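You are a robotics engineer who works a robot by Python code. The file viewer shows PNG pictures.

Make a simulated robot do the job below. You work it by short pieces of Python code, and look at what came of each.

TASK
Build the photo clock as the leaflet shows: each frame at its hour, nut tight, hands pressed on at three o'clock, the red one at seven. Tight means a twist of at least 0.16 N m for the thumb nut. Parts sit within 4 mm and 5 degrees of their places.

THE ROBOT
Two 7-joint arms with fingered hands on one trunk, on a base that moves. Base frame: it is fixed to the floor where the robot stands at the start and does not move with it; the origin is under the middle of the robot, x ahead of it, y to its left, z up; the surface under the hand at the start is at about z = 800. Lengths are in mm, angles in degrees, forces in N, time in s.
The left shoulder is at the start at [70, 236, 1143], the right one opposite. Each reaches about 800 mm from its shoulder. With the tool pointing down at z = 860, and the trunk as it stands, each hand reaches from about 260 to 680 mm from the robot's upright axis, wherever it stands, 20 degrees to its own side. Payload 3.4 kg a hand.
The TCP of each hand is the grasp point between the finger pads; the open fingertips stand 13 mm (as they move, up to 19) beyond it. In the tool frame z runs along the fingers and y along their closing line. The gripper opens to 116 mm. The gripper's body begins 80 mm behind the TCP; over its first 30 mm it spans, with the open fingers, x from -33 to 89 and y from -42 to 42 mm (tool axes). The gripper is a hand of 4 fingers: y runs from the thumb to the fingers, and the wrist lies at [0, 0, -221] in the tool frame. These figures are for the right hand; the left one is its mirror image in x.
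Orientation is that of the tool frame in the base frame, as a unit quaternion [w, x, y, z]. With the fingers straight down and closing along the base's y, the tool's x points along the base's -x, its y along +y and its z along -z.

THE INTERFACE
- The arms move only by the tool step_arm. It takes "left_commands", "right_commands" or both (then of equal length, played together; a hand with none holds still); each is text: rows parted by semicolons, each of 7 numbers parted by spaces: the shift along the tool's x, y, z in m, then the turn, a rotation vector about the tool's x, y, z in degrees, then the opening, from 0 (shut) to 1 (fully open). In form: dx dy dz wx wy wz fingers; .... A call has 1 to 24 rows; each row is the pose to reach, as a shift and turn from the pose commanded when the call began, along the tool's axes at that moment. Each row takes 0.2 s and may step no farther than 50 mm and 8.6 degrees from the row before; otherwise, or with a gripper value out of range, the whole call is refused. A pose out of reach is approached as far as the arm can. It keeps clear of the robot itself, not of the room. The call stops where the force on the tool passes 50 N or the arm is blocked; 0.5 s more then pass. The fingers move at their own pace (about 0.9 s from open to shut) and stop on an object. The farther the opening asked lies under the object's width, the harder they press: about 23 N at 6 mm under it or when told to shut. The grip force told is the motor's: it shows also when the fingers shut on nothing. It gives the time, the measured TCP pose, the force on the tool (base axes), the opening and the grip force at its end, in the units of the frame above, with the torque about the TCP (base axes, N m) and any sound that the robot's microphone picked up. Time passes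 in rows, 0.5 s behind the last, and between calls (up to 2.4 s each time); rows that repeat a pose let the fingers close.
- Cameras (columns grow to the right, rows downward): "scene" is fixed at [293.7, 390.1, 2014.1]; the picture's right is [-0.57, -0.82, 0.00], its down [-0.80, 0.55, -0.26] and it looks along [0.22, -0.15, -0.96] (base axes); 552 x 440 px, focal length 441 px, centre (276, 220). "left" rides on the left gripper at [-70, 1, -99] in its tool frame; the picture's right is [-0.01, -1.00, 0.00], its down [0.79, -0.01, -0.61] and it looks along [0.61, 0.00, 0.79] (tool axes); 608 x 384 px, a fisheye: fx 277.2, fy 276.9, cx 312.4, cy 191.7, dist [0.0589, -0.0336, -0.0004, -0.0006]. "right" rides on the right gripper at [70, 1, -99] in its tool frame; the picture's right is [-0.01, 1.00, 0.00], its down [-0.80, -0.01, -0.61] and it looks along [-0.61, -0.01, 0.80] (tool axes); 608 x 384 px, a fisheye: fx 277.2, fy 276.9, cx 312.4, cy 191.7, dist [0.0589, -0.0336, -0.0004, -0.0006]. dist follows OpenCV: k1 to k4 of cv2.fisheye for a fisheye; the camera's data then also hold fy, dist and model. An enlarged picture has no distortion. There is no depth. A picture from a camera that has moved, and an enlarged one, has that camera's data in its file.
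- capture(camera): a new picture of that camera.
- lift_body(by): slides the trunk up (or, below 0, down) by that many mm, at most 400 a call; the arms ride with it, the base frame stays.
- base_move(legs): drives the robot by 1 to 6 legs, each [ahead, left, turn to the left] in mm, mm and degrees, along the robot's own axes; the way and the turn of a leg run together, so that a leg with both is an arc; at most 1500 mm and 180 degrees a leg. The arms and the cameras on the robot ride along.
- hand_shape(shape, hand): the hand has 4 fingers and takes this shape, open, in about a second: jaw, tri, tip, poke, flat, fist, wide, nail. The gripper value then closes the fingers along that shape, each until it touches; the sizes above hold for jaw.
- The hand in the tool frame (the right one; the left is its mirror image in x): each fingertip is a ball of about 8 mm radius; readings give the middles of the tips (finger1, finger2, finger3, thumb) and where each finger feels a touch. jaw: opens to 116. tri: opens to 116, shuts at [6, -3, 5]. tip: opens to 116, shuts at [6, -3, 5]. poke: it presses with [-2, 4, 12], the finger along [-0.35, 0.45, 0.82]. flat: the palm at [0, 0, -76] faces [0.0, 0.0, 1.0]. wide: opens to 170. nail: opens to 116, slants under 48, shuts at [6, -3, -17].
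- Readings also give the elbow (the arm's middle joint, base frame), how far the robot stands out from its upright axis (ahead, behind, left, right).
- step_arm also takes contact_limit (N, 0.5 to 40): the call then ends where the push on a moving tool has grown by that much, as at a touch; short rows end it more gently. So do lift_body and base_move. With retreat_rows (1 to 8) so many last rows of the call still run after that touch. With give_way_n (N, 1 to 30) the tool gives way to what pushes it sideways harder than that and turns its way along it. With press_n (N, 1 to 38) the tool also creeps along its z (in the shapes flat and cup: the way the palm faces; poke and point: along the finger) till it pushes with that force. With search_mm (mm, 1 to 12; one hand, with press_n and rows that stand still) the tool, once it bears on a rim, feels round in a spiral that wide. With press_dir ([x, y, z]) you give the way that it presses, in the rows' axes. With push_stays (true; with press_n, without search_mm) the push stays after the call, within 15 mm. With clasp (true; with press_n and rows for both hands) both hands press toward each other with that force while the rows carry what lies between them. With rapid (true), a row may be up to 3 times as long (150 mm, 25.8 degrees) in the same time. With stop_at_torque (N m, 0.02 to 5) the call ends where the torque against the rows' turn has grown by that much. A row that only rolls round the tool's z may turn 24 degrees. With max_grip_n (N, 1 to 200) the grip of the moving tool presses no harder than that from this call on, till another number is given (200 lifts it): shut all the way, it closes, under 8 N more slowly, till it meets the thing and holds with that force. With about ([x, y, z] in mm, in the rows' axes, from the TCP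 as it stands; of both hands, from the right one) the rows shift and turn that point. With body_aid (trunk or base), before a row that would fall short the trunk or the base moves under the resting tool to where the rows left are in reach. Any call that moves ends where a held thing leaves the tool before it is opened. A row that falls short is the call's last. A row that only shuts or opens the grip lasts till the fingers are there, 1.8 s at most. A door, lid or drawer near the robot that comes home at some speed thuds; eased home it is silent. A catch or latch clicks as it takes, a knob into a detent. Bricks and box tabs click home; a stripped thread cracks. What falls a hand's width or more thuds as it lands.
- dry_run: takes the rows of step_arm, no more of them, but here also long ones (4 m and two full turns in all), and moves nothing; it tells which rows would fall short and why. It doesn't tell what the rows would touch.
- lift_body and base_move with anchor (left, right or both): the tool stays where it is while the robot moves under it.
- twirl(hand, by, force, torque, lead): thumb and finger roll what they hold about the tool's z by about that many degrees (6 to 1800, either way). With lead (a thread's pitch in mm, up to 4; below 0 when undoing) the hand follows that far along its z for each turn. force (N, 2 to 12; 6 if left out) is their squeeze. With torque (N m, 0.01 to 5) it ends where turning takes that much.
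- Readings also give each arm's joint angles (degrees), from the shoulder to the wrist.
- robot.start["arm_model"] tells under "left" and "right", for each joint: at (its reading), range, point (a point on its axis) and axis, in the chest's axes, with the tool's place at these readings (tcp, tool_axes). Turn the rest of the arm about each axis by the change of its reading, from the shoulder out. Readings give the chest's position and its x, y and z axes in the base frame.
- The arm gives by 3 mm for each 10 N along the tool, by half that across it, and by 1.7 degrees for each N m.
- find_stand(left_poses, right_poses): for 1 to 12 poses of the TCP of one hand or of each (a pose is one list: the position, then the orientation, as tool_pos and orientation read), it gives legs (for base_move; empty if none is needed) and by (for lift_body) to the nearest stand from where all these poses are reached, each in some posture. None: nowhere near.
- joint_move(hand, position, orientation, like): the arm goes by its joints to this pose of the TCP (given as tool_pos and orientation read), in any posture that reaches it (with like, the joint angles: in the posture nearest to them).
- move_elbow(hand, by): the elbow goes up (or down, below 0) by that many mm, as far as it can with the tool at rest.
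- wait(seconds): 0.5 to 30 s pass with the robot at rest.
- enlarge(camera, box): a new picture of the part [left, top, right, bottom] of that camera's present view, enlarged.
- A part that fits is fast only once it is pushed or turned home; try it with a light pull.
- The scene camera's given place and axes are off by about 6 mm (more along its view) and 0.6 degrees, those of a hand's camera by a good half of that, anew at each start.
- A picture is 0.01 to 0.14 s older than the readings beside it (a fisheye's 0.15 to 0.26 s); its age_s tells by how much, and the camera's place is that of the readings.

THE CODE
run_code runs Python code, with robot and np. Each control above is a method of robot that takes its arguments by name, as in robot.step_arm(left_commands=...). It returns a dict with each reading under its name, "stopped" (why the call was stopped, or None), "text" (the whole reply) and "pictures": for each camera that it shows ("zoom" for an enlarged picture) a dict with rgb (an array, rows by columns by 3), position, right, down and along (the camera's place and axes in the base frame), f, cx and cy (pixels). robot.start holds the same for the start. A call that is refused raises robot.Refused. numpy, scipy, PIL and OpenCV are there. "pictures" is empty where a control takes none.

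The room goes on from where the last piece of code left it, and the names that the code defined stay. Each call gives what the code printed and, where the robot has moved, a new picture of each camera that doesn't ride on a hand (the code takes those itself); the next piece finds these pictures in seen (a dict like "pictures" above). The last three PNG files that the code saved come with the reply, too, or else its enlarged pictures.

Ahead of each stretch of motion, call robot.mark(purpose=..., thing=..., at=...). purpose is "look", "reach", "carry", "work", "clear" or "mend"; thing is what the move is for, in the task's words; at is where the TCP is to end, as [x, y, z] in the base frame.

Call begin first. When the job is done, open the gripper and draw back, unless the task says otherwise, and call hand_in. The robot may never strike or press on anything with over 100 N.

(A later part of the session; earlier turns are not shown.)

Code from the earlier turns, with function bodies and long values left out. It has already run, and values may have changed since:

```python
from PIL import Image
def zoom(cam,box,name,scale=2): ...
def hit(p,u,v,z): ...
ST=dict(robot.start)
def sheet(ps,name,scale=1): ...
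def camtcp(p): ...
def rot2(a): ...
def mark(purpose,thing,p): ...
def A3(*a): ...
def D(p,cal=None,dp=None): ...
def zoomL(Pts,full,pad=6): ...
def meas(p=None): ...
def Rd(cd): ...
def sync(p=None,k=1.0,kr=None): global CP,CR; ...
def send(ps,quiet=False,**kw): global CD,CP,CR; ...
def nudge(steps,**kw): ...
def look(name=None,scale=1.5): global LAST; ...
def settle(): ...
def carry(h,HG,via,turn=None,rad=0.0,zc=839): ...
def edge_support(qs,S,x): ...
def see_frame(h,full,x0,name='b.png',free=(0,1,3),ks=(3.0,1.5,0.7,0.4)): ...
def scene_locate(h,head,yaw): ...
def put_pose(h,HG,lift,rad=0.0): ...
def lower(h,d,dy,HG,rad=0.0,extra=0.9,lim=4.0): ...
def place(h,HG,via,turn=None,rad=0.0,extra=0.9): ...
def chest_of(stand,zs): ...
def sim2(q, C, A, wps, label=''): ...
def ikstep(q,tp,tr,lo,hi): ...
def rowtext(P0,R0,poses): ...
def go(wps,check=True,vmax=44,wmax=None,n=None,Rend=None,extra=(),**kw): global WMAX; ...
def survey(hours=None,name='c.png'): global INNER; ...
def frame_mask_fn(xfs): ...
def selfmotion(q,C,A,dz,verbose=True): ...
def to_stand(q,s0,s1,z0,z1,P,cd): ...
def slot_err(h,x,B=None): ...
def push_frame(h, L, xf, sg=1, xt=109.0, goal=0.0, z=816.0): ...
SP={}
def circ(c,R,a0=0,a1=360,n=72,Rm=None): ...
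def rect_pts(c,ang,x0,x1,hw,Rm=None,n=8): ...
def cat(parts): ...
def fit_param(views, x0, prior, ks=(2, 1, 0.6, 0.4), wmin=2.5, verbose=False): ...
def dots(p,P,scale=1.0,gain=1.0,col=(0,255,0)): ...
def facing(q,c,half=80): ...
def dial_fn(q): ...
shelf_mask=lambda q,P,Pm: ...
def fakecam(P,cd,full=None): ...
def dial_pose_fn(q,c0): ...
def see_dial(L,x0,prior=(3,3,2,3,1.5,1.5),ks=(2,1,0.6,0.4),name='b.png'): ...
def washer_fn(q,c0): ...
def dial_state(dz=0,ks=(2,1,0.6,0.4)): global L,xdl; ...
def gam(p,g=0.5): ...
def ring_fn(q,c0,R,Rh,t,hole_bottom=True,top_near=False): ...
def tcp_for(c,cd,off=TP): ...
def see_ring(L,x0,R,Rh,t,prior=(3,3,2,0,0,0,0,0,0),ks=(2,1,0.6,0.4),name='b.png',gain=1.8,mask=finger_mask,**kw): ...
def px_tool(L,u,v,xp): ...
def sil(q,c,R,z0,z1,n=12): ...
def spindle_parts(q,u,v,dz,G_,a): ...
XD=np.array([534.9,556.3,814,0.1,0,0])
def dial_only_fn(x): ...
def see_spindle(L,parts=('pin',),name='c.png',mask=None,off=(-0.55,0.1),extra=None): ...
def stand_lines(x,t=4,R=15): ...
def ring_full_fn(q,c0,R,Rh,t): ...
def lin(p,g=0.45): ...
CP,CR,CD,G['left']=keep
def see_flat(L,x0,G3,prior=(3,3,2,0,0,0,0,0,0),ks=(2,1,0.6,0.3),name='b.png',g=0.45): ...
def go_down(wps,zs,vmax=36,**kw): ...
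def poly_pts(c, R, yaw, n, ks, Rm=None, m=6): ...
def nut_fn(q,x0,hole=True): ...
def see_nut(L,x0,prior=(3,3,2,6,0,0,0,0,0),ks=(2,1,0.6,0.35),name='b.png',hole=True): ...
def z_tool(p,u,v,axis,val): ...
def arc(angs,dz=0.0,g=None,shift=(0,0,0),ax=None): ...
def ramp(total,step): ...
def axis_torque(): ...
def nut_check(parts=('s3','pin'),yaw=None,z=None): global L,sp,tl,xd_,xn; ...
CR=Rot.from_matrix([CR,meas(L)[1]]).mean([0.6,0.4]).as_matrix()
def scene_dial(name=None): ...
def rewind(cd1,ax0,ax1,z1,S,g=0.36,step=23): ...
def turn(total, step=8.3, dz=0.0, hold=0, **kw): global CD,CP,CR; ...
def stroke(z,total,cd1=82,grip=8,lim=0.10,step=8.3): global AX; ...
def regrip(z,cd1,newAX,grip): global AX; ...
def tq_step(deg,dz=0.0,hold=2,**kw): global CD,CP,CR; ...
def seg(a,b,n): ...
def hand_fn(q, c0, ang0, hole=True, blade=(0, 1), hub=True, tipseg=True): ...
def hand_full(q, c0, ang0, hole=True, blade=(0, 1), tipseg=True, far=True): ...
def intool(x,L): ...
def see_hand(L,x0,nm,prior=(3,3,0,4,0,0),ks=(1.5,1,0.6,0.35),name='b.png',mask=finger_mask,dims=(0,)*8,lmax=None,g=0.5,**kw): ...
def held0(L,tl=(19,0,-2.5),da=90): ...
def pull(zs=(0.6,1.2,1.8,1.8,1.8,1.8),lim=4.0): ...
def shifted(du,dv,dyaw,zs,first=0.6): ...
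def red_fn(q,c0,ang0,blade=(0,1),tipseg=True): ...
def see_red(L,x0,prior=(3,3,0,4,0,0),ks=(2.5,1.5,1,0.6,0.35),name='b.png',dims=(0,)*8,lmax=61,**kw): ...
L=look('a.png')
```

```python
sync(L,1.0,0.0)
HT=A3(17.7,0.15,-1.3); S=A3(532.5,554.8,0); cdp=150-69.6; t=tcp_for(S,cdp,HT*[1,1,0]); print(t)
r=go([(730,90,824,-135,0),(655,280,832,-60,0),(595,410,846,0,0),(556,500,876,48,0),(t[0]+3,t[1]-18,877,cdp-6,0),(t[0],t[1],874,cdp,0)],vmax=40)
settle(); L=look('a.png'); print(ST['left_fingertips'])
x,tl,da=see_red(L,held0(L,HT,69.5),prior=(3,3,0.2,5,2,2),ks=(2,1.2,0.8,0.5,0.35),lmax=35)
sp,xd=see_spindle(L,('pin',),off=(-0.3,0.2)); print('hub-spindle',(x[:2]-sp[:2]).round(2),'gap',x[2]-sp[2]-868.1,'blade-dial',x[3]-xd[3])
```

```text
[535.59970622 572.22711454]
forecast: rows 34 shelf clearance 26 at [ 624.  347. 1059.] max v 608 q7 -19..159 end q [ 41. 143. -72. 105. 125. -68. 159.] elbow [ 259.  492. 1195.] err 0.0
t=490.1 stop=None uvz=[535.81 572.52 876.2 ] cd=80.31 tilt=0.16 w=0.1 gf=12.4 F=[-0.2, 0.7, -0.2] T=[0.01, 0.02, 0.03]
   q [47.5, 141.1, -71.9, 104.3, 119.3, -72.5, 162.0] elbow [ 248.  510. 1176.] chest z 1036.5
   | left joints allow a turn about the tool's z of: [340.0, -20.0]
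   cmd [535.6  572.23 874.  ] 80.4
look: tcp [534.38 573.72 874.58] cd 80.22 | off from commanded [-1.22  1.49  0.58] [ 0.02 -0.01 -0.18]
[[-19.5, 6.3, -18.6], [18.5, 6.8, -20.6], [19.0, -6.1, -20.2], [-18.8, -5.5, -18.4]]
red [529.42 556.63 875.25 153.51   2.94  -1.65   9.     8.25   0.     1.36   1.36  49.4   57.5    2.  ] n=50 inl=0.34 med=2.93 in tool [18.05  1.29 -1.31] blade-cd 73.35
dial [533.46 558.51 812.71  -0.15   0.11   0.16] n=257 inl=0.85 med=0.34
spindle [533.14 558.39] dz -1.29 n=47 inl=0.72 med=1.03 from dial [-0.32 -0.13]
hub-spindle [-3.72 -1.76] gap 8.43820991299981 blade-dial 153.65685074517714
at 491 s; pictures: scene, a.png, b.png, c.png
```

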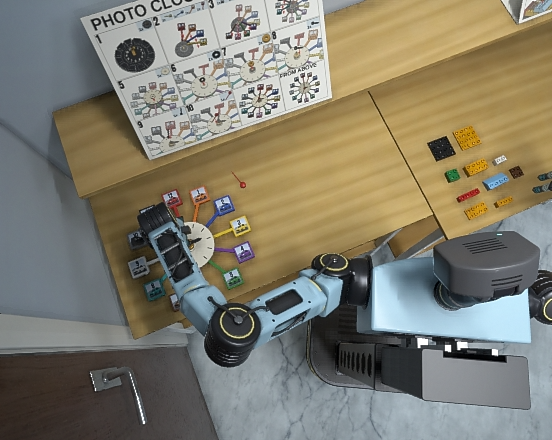

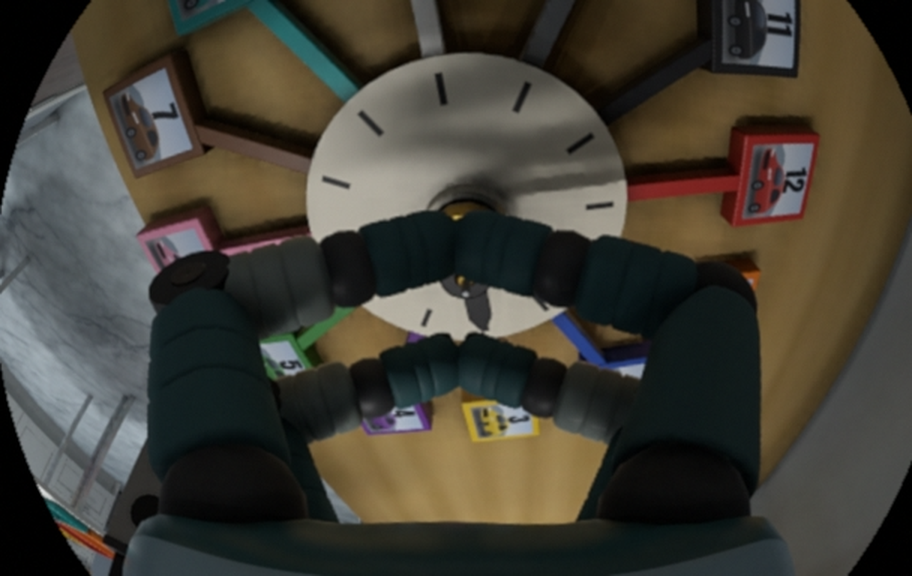

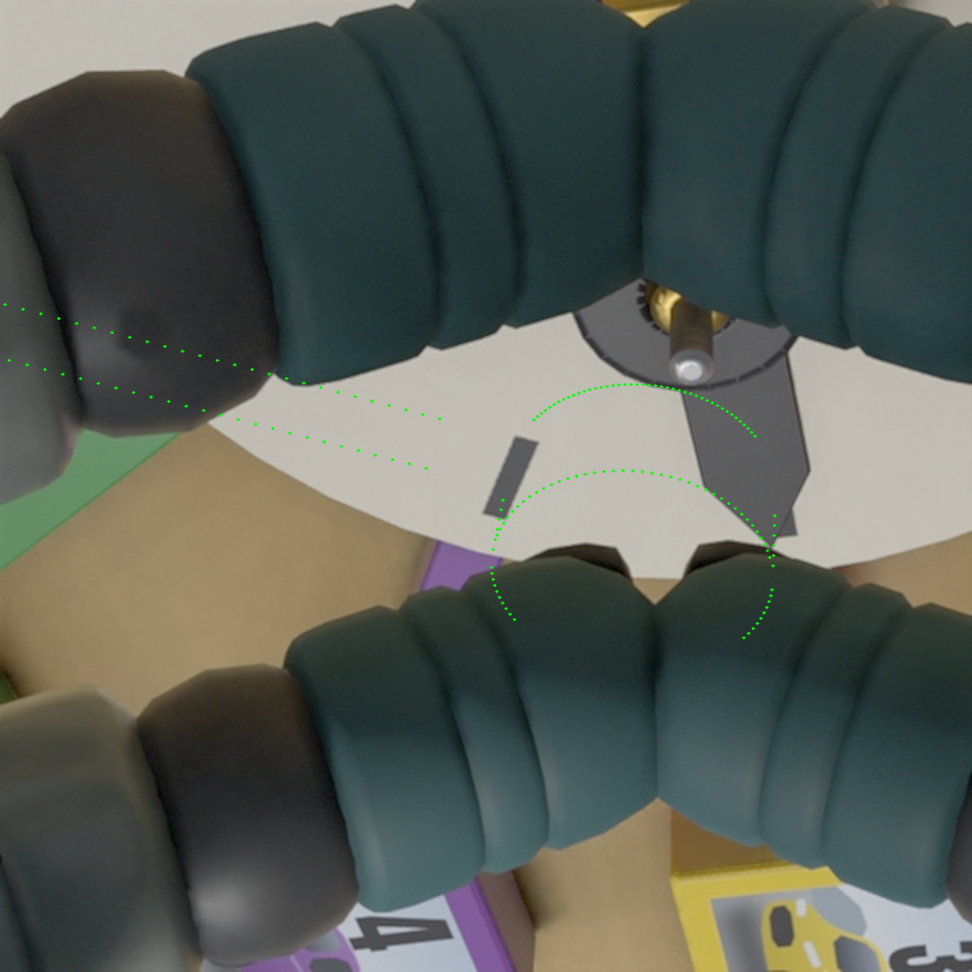

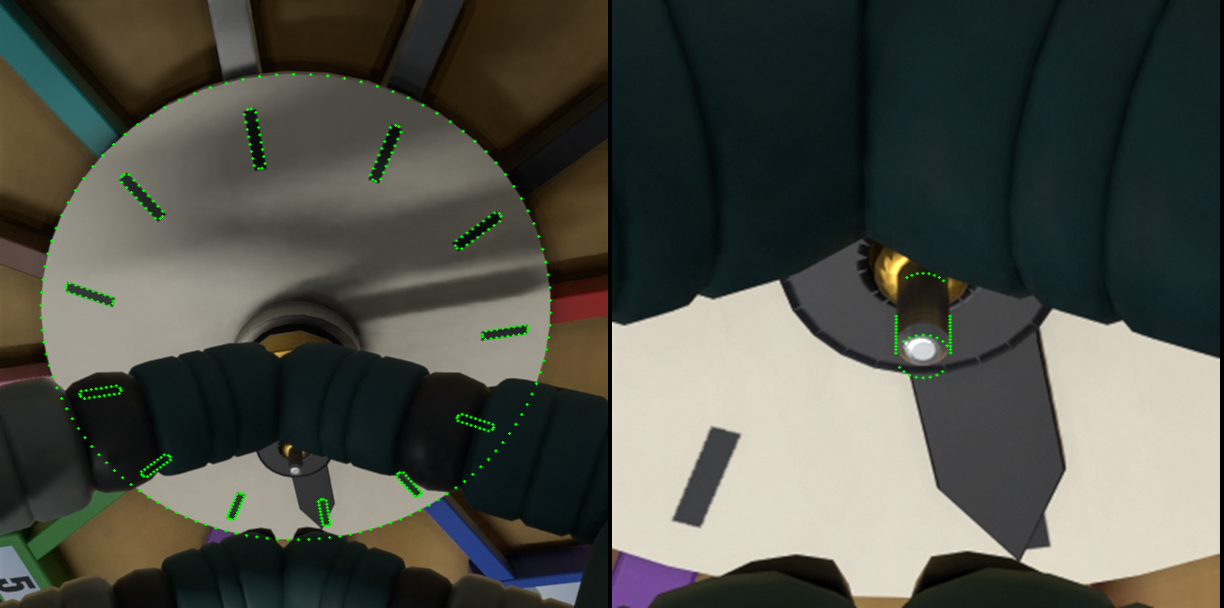

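```python
print(r['text'][-400:])
p=zoom('scene',[220,163,260,195],'a.png',2); SP['rf']=p; q=D(p)
print(hit(q,276,220,800))
p2=zoomL([A3(640+a,345+b,800) for a in(-50,90) for b in(-60,60)],L); Image.fromarray(gam(p2,0.6)).save('b.png')
```

```text
5.2, 83.2, -90.3, 123.3, 114.1, -115.6, -19.5]
right_elbow: [-102.5, -395.3, 1068.6]
left joints allow a turn about the tool's z of: [340.0, -20.0]
trunk travel left (down, up): [-543.0, 397.0]
robot x, y, heading: [123.7, 71.1, -39.0]
stands out: [383.0, 263.0, 716.0, 569.0]
chest position: [125.7, 71.2, 1036.5]
chest axes: [[0.775, -0.6319, -0.0006], [0.6319, 0.775, -0.0004], [0.0007, 0.0, 1.0]]
[670.1469355  354.02538141 800.        ]
at 491 s; pictures: a.png, b.png
```

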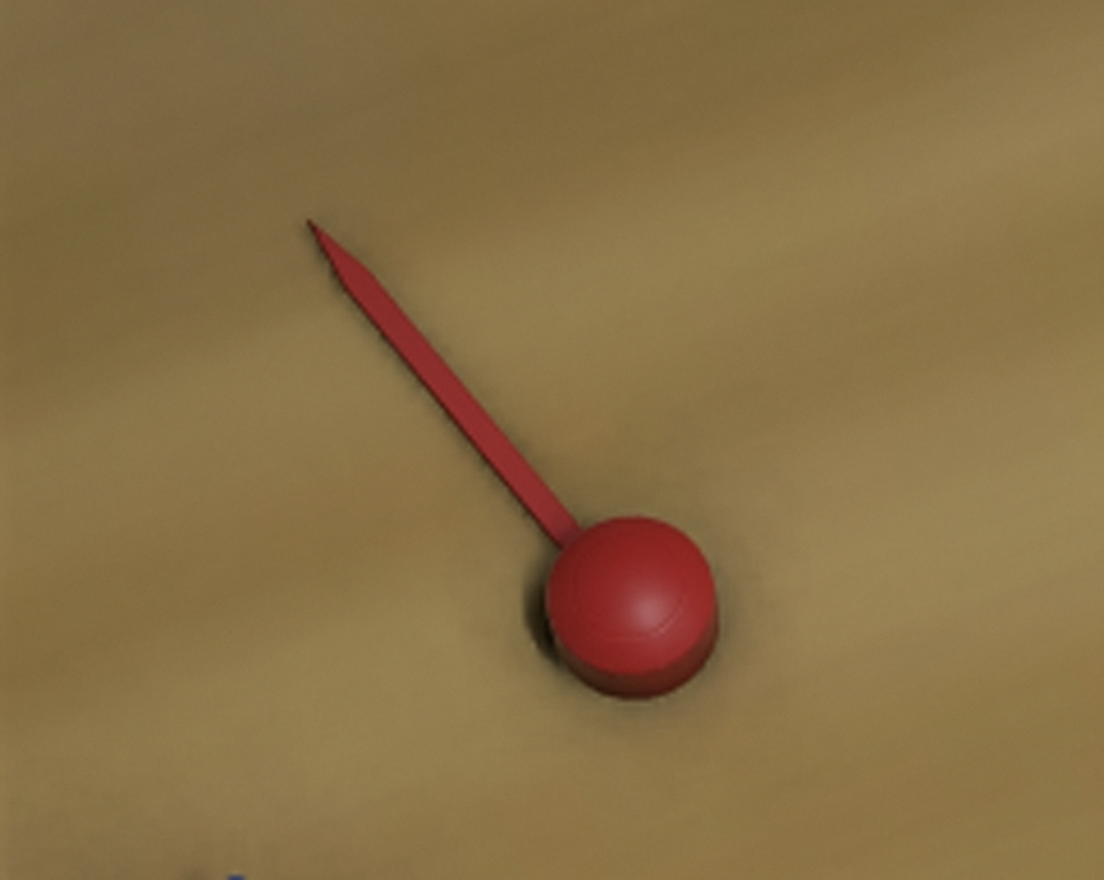

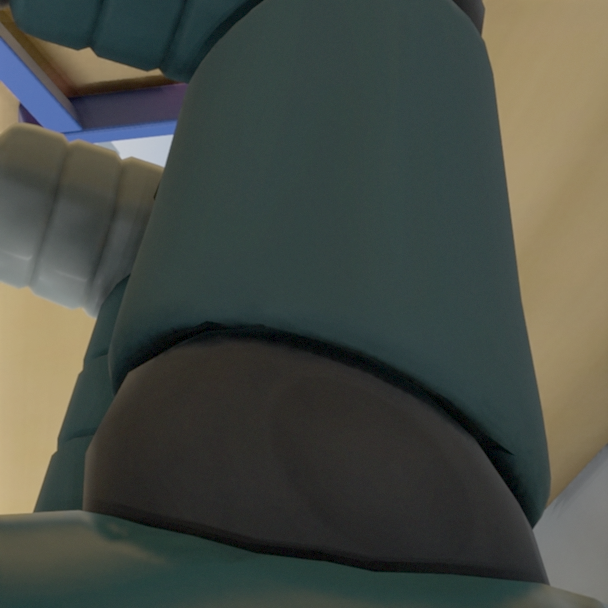

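```python
p=SP['rf']; q=D(p); c=hit(q,632/2,597/2,808.5); tp=hit(q,308/2,220/2,802); ang=np.degrees(np.arctan2(*(tp-c)[1::-1])); print(c.round(1),tp.round(1),ang,np.linalg.norm((tp-c)[:2]))
XF=np.r_[c[:2],800,ang,0,0]
import linecache,re
ks=sorted([k for k in linecache.cache if str(k).startswith('code')],key=lambda k:int(re.sub(r'\D','',k)))
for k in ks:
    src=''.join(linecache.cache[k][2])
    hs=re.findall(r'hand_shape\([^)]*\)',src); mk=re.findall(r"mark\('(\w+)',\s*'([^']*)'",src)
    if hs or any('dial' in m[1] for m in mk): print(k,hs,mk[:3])
```

```text
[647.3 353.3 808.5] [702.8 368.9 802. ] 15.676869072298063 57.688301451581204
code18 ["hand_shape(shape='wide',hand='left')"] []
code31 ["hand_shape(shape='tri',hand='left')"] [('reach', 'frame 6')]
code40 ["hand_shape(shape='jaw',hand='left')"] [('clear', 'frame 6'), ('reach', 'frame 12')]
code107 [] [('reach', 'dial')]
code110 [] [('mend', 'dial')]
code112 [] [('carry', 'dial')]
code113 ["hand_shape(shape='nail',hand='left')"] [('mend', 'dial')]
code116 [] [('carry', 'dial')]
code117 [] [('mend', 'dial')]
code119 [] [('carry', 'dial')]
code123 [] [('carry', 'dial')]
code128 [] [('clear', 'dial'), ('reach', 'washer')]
at 491 s; pictures: none, as the robot has not moved
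```

```python
cdr=XF[3]-67.5; t1=tcp_for(XF[:2],cdr,A3(18.8,0,0)); print(t1,cdr)
mark('mend','red hand',(t1[0],t1[1],798))
r=go([(545,530,874,62,0.26),(580,440,850,15,0.26),(630,368,825,-35,0.26),(t1[0],t1[1],811,cdr,0.26)])
settle(); L=look('a.png'); print(ST['left_fingertips'])
x,tl,da=see_red(L,XF,ks=(4,3,2,1.2,0.8,0.5,0.35),lmax=40,prior=(4,4,0,3,0,0))
```

```text
[658.89424886 338.55988119] -51.82313092770194
forecast: rows 20 shelf clearance 33 at [ 605.  400. 1058.] max v 598 q7 78..160 end q [ 45.  98. -49. 109.  94. -84.  78.] elbow [ 410.  512. 1060.] err 0.0
t=494.8 stop=None uvz=[659.75 340.06 811.9 ] cd=-52.19 tilt=0.26 w=30.5 gf=0.0 F=[-1.0, -0.2, -0.1] T=[-0.02, -0.01, 0.0]
   q [44.1, 98.0, -48.5, 108.6, 94.2, -84.4, 78.2] elbow [ 409.  511. 1061.] chest z 1036.9
   | left joints allow a turn about the tool's z of: [250.0, -90.0]
   cmd [658.89 338.56 811.  ] -51.82
look: tcp [658.31 340.23 810.74] cd -52.16 | off from commanded [-0.58  1.67 -0.26] [ 0.13  0.11 -0.34]
[[-18.5, 22.7, -16.8], [18.9, 22.8, -17.3], [18.9, -22.7, -16.7], [-19.4, -22.9, -17.5]]
red [647.51 353.82 800.     7.29   0.     0.     9.     8.25   0.     1.36   1.36  49.4   57.5    2.  ] n=125 inl=0.66 med=0.99 in tool [16.87  0.19 10.34] blade-cd 59.49
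at 495 s; pictures: scene, a.png, b.png
```

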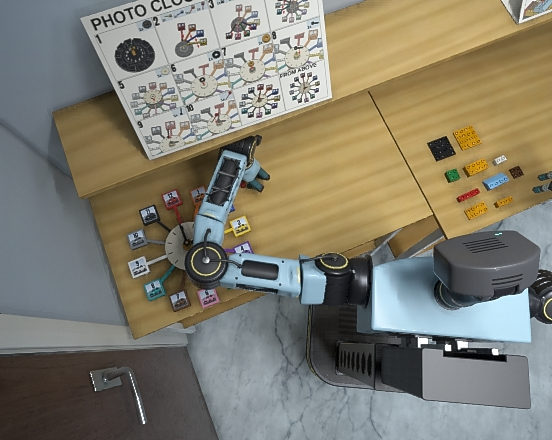

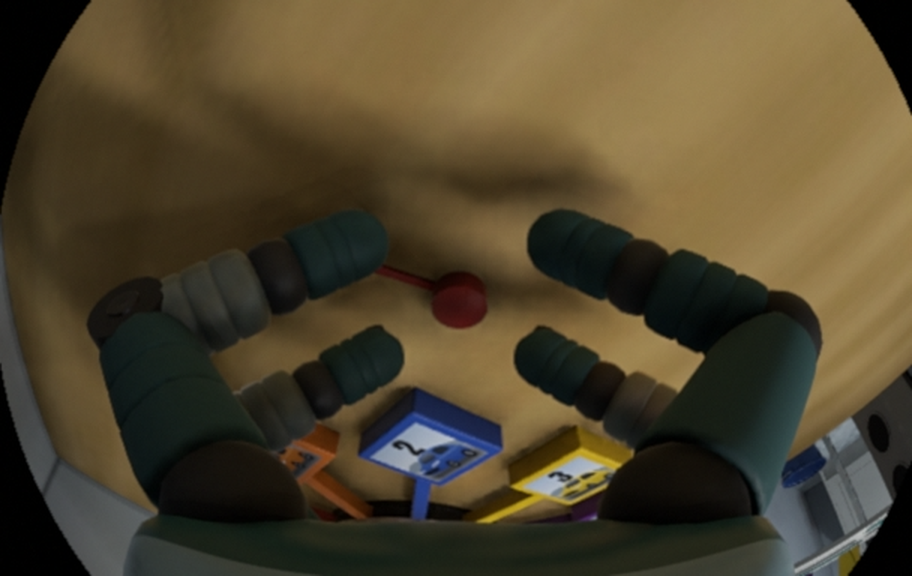

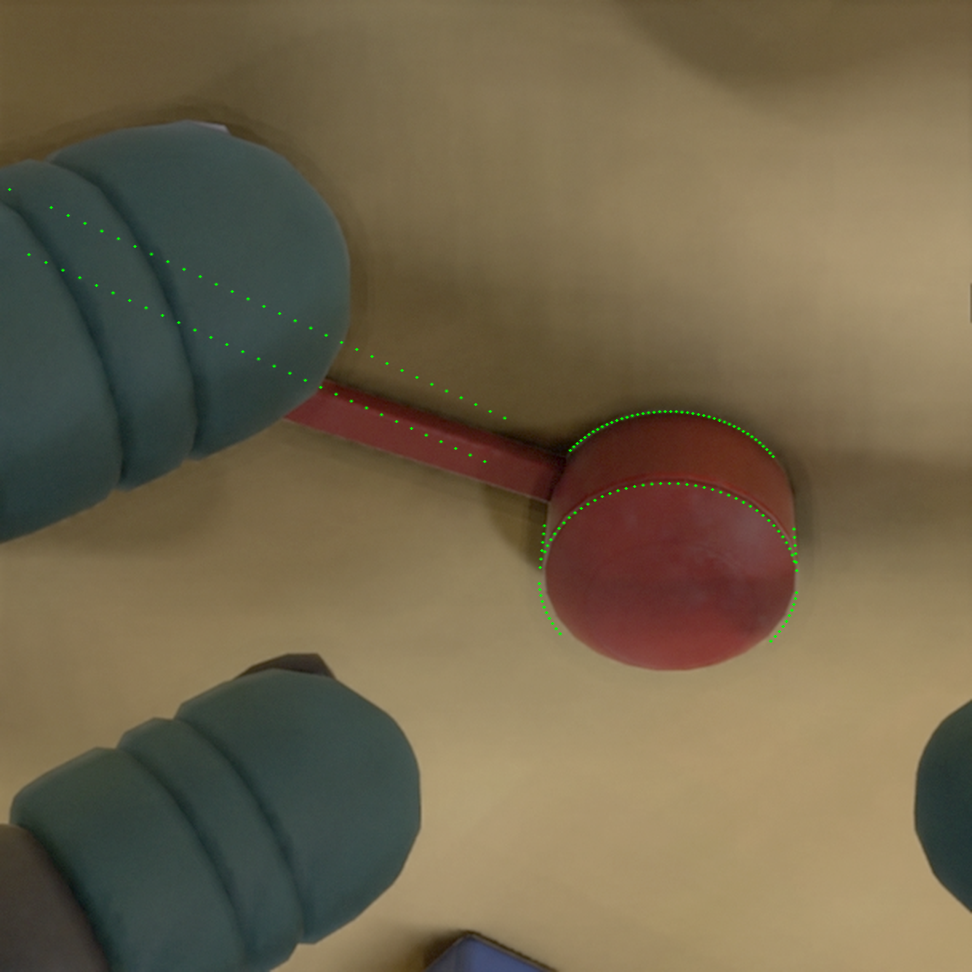

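```python
x,tl,da=see_red(L,np.r_[x[:3],15.5,0,0],ks=(1,0.7,0.5,0.35),lmax=40,prior=(1,1,0,2,0,0),name='c.png')
assert abs(da-67.5)<3
XR1=x.copy(); Pc,Rc=camtcp(L); dz=797.9-0.5*(Pc[2]+meas()[0][2]); dxy=CR@A3(tl[0]+0.5-18.8,tl[1],0); print(dxy,dz)
AX=A3(18.8,0,0)
r=send(shifted(dxy[0],dxy[1],da-67.5,[dz*s for s in(0.15,0.45,0.8,0.97,1)]))
settle(); L=look('a.png'); print(ST['left_fingertips'])
x,tl,da=see_red(L,XR1,ks=(1.5,1,0.7,0.5,0.35),lmax=35,prior=(3,3,0,1.5,0,0))
```

```text
red [647.48 353.81 800.    14.52   0.     0.     9.     8.25   0.     1.36   1.36  49.4   57.5    2.  ] n=134 inl=0.73 med=1.07 in tool [16.89  0.16 10.34] blade-cd 66.73
[ 0.9975353  -1.01426772  0.        ] -13.145386648345152
t=496.4 stop=None uvz=[661.16 339.12 798.3 ] cd=-52.61 tilt=0.26 w=30.5 gf=0.1 F=[0.2, -0.5, 0.1] T=[0.02, 0.01, 0.05]
   q [43.1, 97.4, -49.5, 108.2, 93.2, -82.6, 77.7] elbow [ 413.  511. 1060.] chest z 1036.9
   | left joints allow a turn about the tool's z of: [250.0, -90.0]
   cmd [659.69 337.39 797.85] -52.6
look: tcp [660.24 339.19 798.18] cd -52.69 | off from commanded [0.55 1.8  0.33] [ 0.11  0.2  -0.09]
[[-18.5, 22.7, -16.8], [18.9, 22.8, -17.3], [18.9, -22.7, -16.7], [-19.4, -22.9, -17.5]]
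red [648.31 353.76 800.    14.88   0.     0.     9.     8.25   0.     1.36   1.36  49.4   57.5    2.  ] n=157 inl=0.73 med=0.97 in tool [18.52 -0.4  -1.85] blade-cd 67.62
at 497 s; pictures: scene, c.png, a.png, b.png
```

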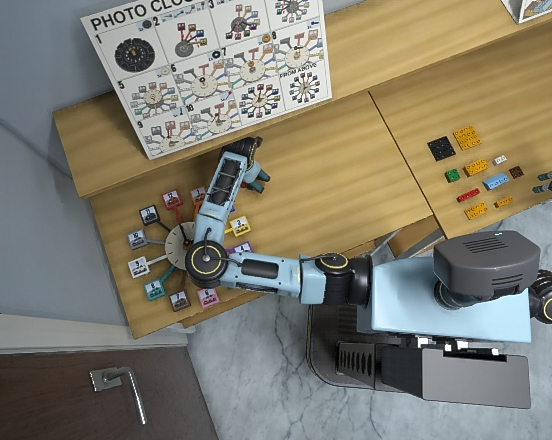

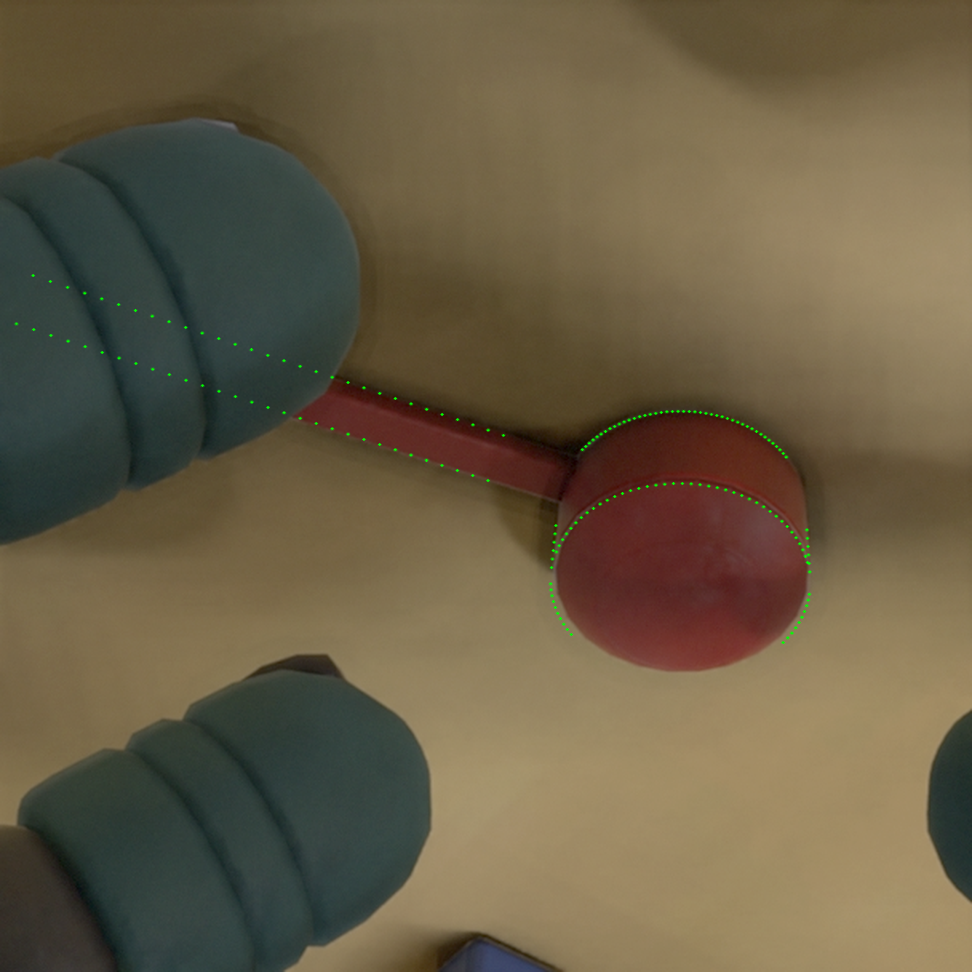

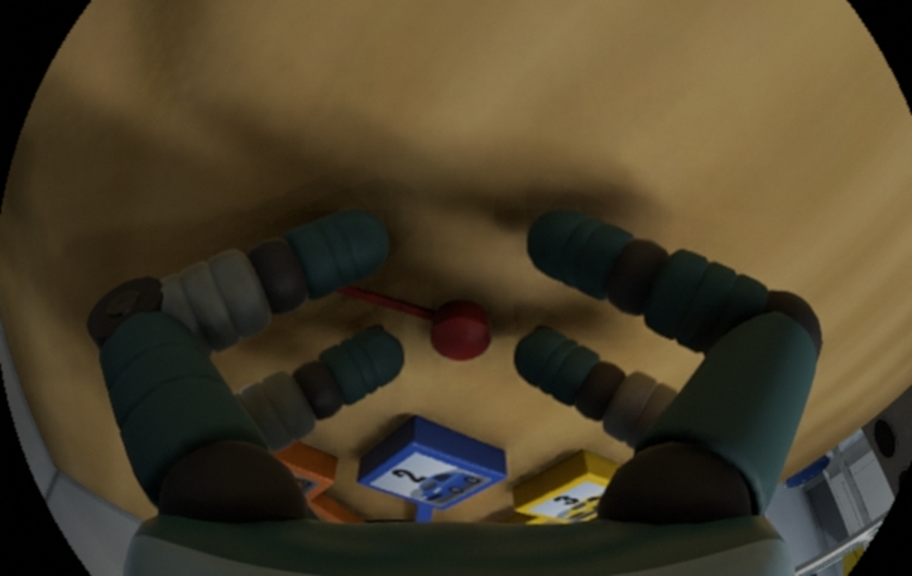

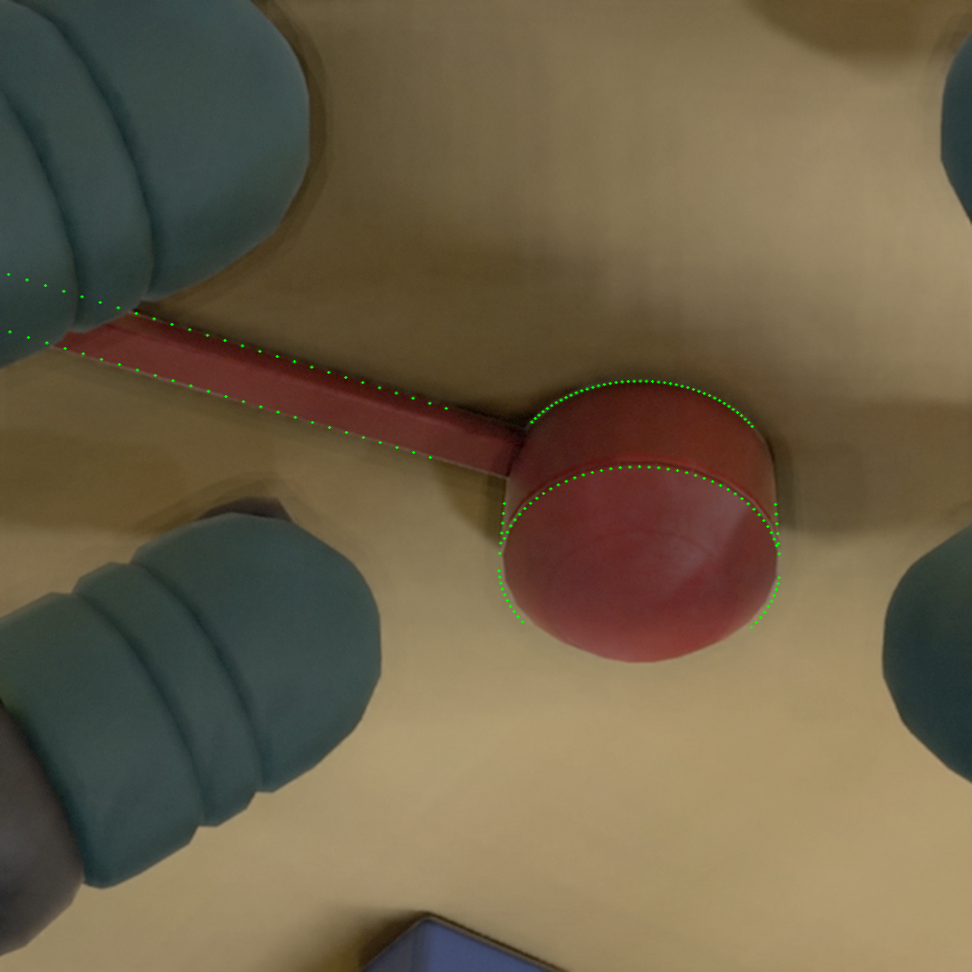

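```python
CU=[]
def closeup():
    p=robot.enlarge(camera='left',box=[256,170,356,270])['pictures']['zoom']; p['tips']=list(ST['left_fingertips']); CU.append(p); return p
def cu_sheet(n=3,name='c.png'): sheet([gam(p,0.55)[100:520,60:560] for p in CU[-n:]],name,1.25)
closeup()
sh=CR@A3(-0.2,-0.3,0)
r=nudge([(sh[0],sh[1],-0.3,0,0.0)]*5,max_grip_n=12); print(ST['left_fingertips'])
L=look('a.png'); closeup(); cu_sheet(2)
x,tl,da=see_red(L,held0(L,(18.7,0,-1.6),67.6),prior=(3,3,0.5,2,1,1),ks=(1.5,1,0.7,0.5,0.35),lmax=35)
```

```text
t=499.5 stop=None uvz=[659.85 338.55 798.3 ] cd=-52.77 tilt=0.23 w=1.1 gf=11.2 F=[0.2, 0.2, 1.8] T=[-0.01, 0.01, 0.04]
   q [43.1, 97.3, -49.5, 108.4, 93.2, -82.6, 77.9] elbow [ 413.  511. 1060.] chest z 1036.9
   | left_mean force: [0.02, -0.06, 1.07]
   | left_touch: [-, [20.6, 8.7, -9.0], [18.0, -9.2, -8.7], -]
   | left joints allow a turn about the tool's z of: [250.0, -90.0]
   cmd [659.57 337.05 797.55] -52.6
[[-19.6, 5.6, -18.4], [19.7, 12.1, -17.4], [18.3, -12.4, -17.0], [-18.8, -5.1, -18.7]]
look: tcp [660.09 338.11 798.65] cd -52.72 | off from commanded [0.51 1.06 1.1 ] [ 0.09  0.21 -0.12]
red [648.67 353.25 800.52  14.83  -0.3    0.88   9.     8.25   0.     1.36   1.36  49.4   57.5    2.  ] n=108 inl=0.81 med=0.56 in tool [19.18  0.12 -1.65] blade-cd 67.52
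at 500 s; pictures: scene, a.png, c.png, b.png
```

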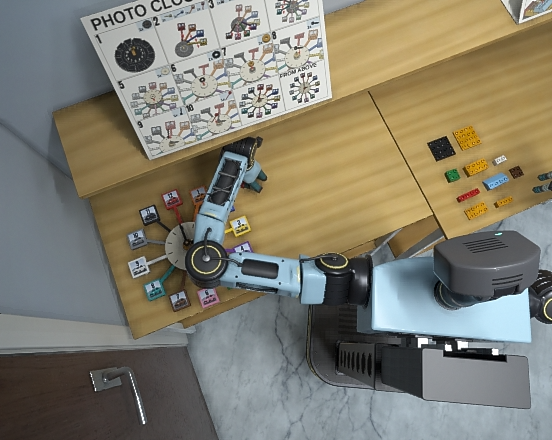

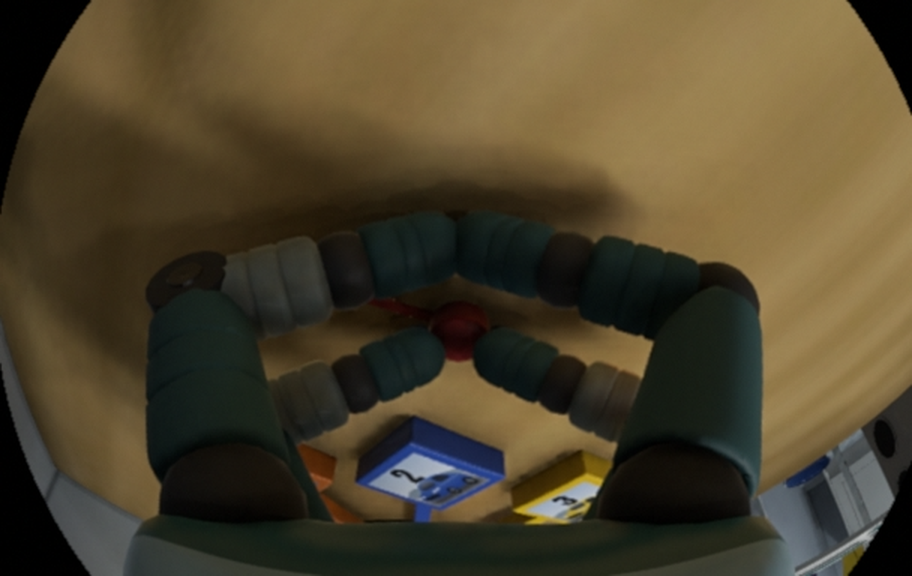

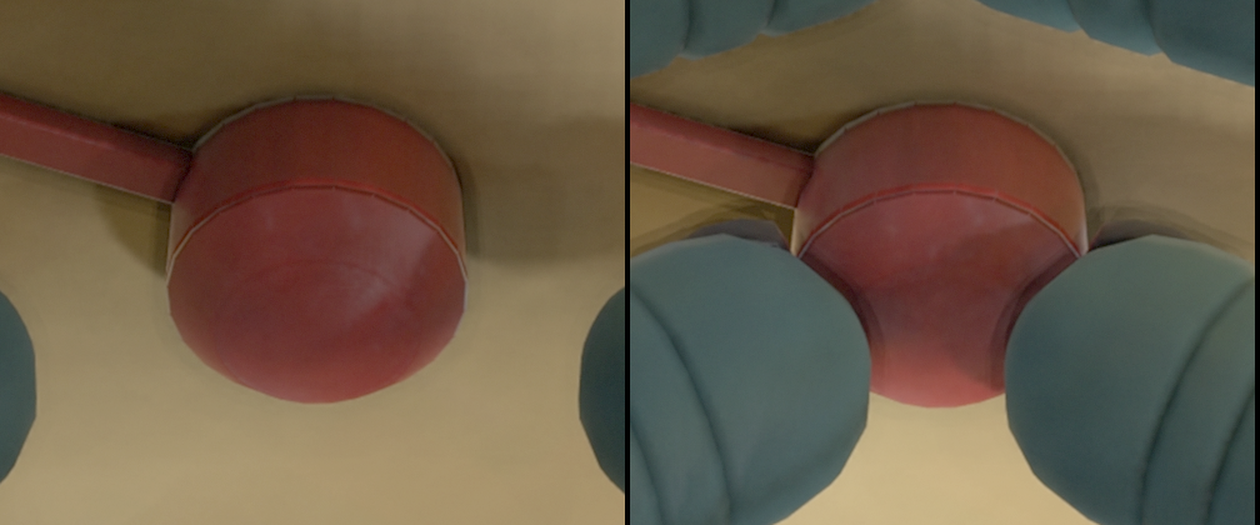

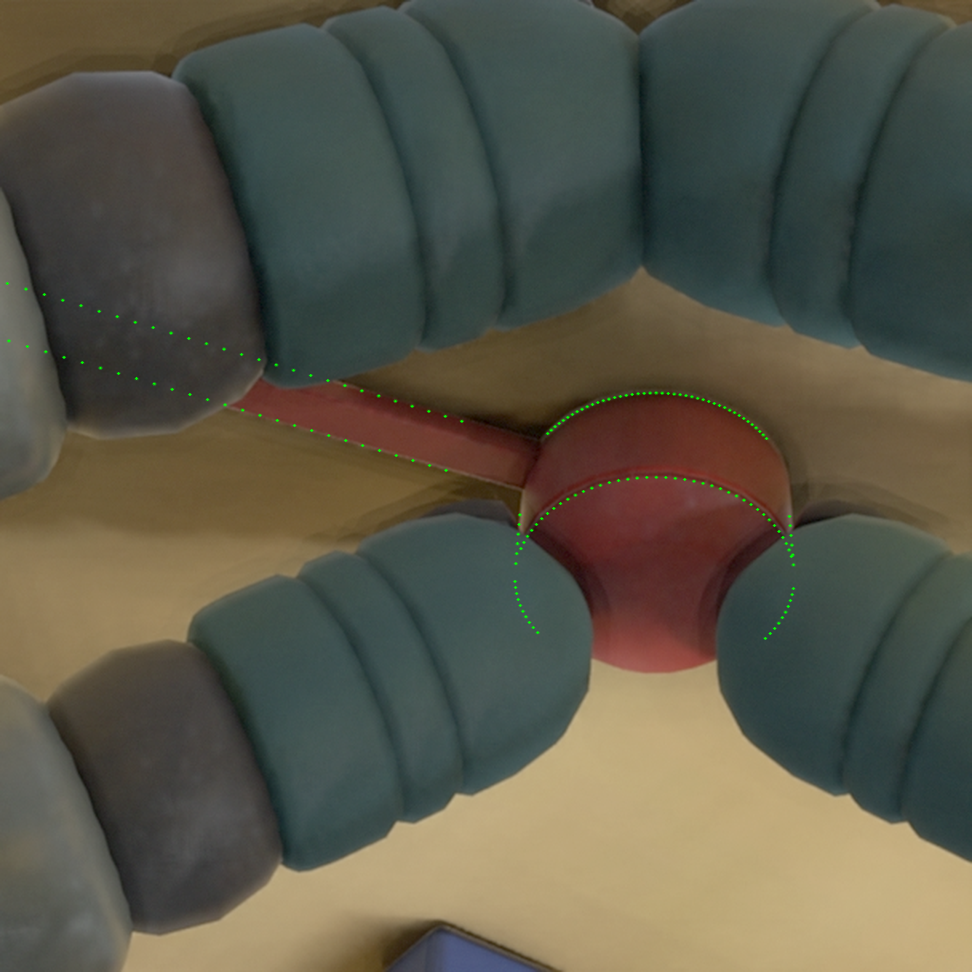

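```python
r=nudge([(0,0,0,0,0.0)]*8,press_n=7,max_grip_n=12); print(ST['left_fingertips'])
L=look('a.png'); closeup(); cu_sheet(2)
x,tl,da=see_red(L,held0(L,(19,0,-2.8),67.6),prior=(3,3,0.5,2,1,1),ks=(1.5,1,0.7,0.5,0.35),lmax=35)
```

```text
t=501.3 stop=None uvz=[659.67 338.41 798.  ] cd=-52.77 tilt=0.23 w=1.1 gf=12.5 F=[1.8, 0.2, 7.1] T=[0.13, 0.07, -0.03]
   q [43.0, 97.5, -49.6, 108.7, 92.9, -82.2, 78.0] elbow [ 413.  511. 1061.] chest z 1034.7
   | left_mean force: [0.94, -0.28, 5.45]
   | left_touch: [-, [21.3, 9.5, -8.8], [18.0, -9.5, -8.7], -]
   | left joints allow a turn about the tool's z of: [250.0, -90.0]
   cmd [659.57 337.05 798.  ] -52.6
[[-19.6, 5.6, -18.4], [19.7, 12.1, -17.4], [18.3, -12.4, -17.0], [-18.8, -5.1, -18.7]]
look: tcp [659.71 338.78 798.93] cd -52.75 | off from commanded [0.14 1.73 0.93] [ 0.28 -0.17 -0.15]
red [648.66 353.82 802.1   14.88  -0.31   1.19   9.     8.25   0.     1.36   1.36  49.4   57.5    2.  ] n=107 inl=0.81 med=0.53 in tool [18.55  0.22 -2.73] blade-cd 67.62
at 501 s; pictures: scene, a.png, c.png, b.png
```

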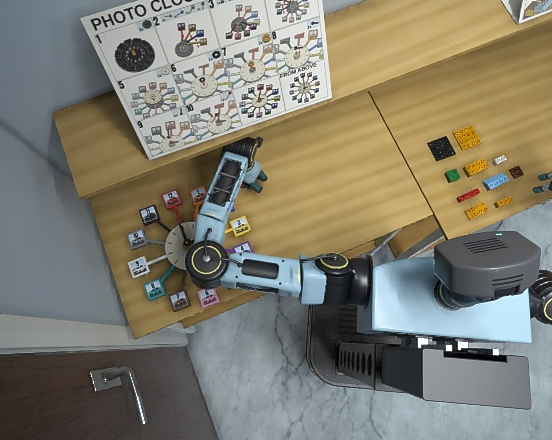

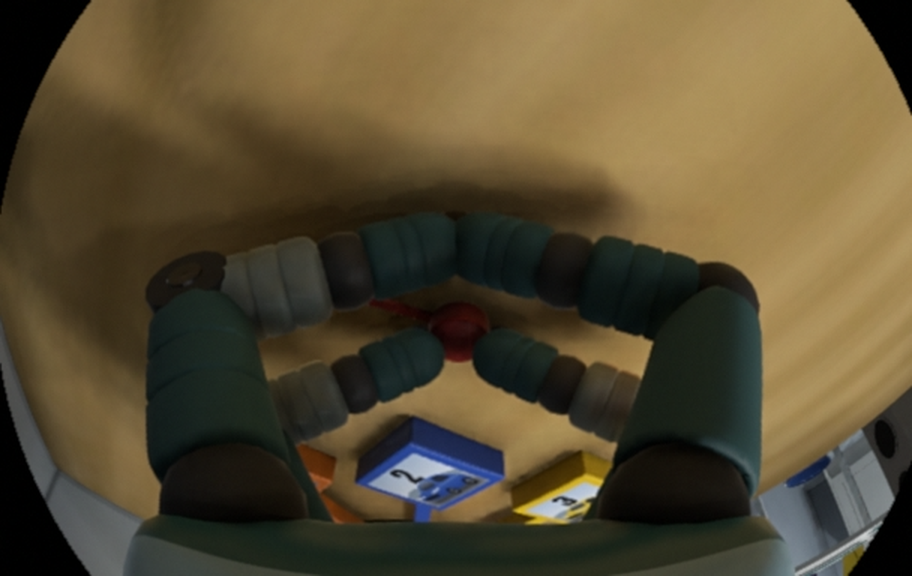

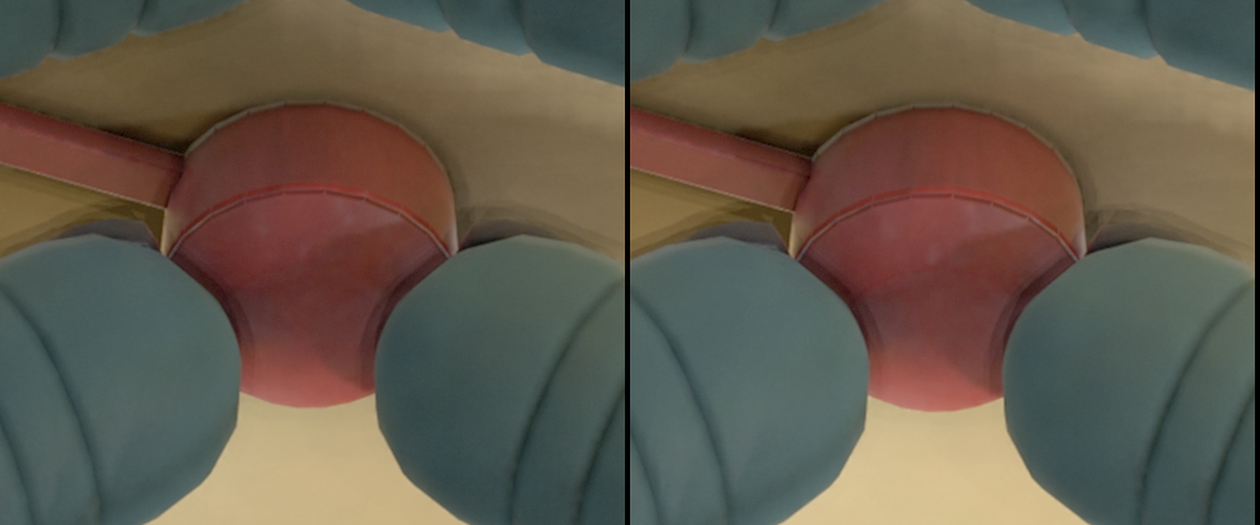

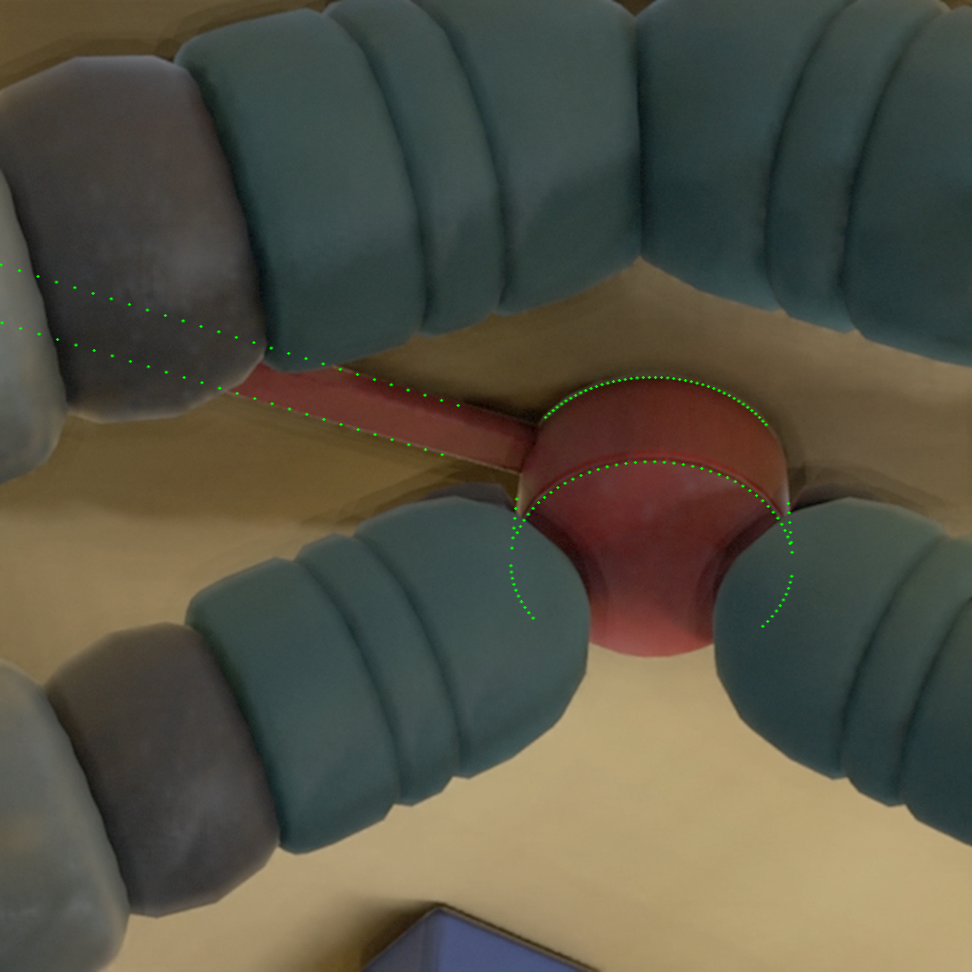

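```python
AX=A3(19.0,0.1,0); Sx=CP+CR@AX; R2=rot2(7.5)@CR; R1=rot2(3)@CR
r=send([(CP+A3(0,0,0.5),CR,0.14),(CP+A3(0,0,1.0),CR,0.14),(Sx-R1@AX+A3(0,0,1),R1,0.14),(Sx-R2@AX+A3(0,0,1),R2,0.14),(Sx-R2@AX+A3(0,0,1),R2,0.14)]); print(ST['left_fingertips'])
settle(); L=look('a.png'); closeup(); cu_sheet(2)
Pc,Rc=camtcp(L); x0=held0(L,(19,0,-2),60); x0[2]=800
x,tl,da=see_red(L,x0,prior=(3,3,0,2,0,0),ks=(2,1.5,1,0.7,0.5,0.35),lmax=35)
```

```text
t=504.1 stop=None uvz=[662.12 340.44 794.9 ] cd=-45.22 tilt=0.11 w=15.8 gf=0.1 F=[0.5, -0.1, 0.2] T=[0.01, 0.02, 0.0]
   q [42.6, 97.4, -49.6, 108.0, 93.0, -81.9, 85.0] elbow [ 411.  510. 1060.] chest z 1036.3
   | left joints allow a turn about the tool's z of: [250.0, -80.0]
   cmd [661.45 338.67 799.  ] -45.1
[[-18.9, 16.4, -17.0], [18.4, 16.6, -16.9], [19.2, -17.4, -16.9], [-19.6, -16.6, -17.3]]
look: tcp [662.37 340.   795.75] cd -45.23 | off from commanded [ 0.92  1.32 -3.25] [ 0.15 -0.09 -0.13]
red [648.72 353.26 800.    15.71   0.     0.     9.     8.25   0.     1.36   1.36  49.4   57.5    2.  ] n=146 inl=0.69 med=1.09 in tool [19.06 -0.31 -4.07] blade-cd 60.94
at 505 s; pictures: scene, a.png, c.png, b.png
```

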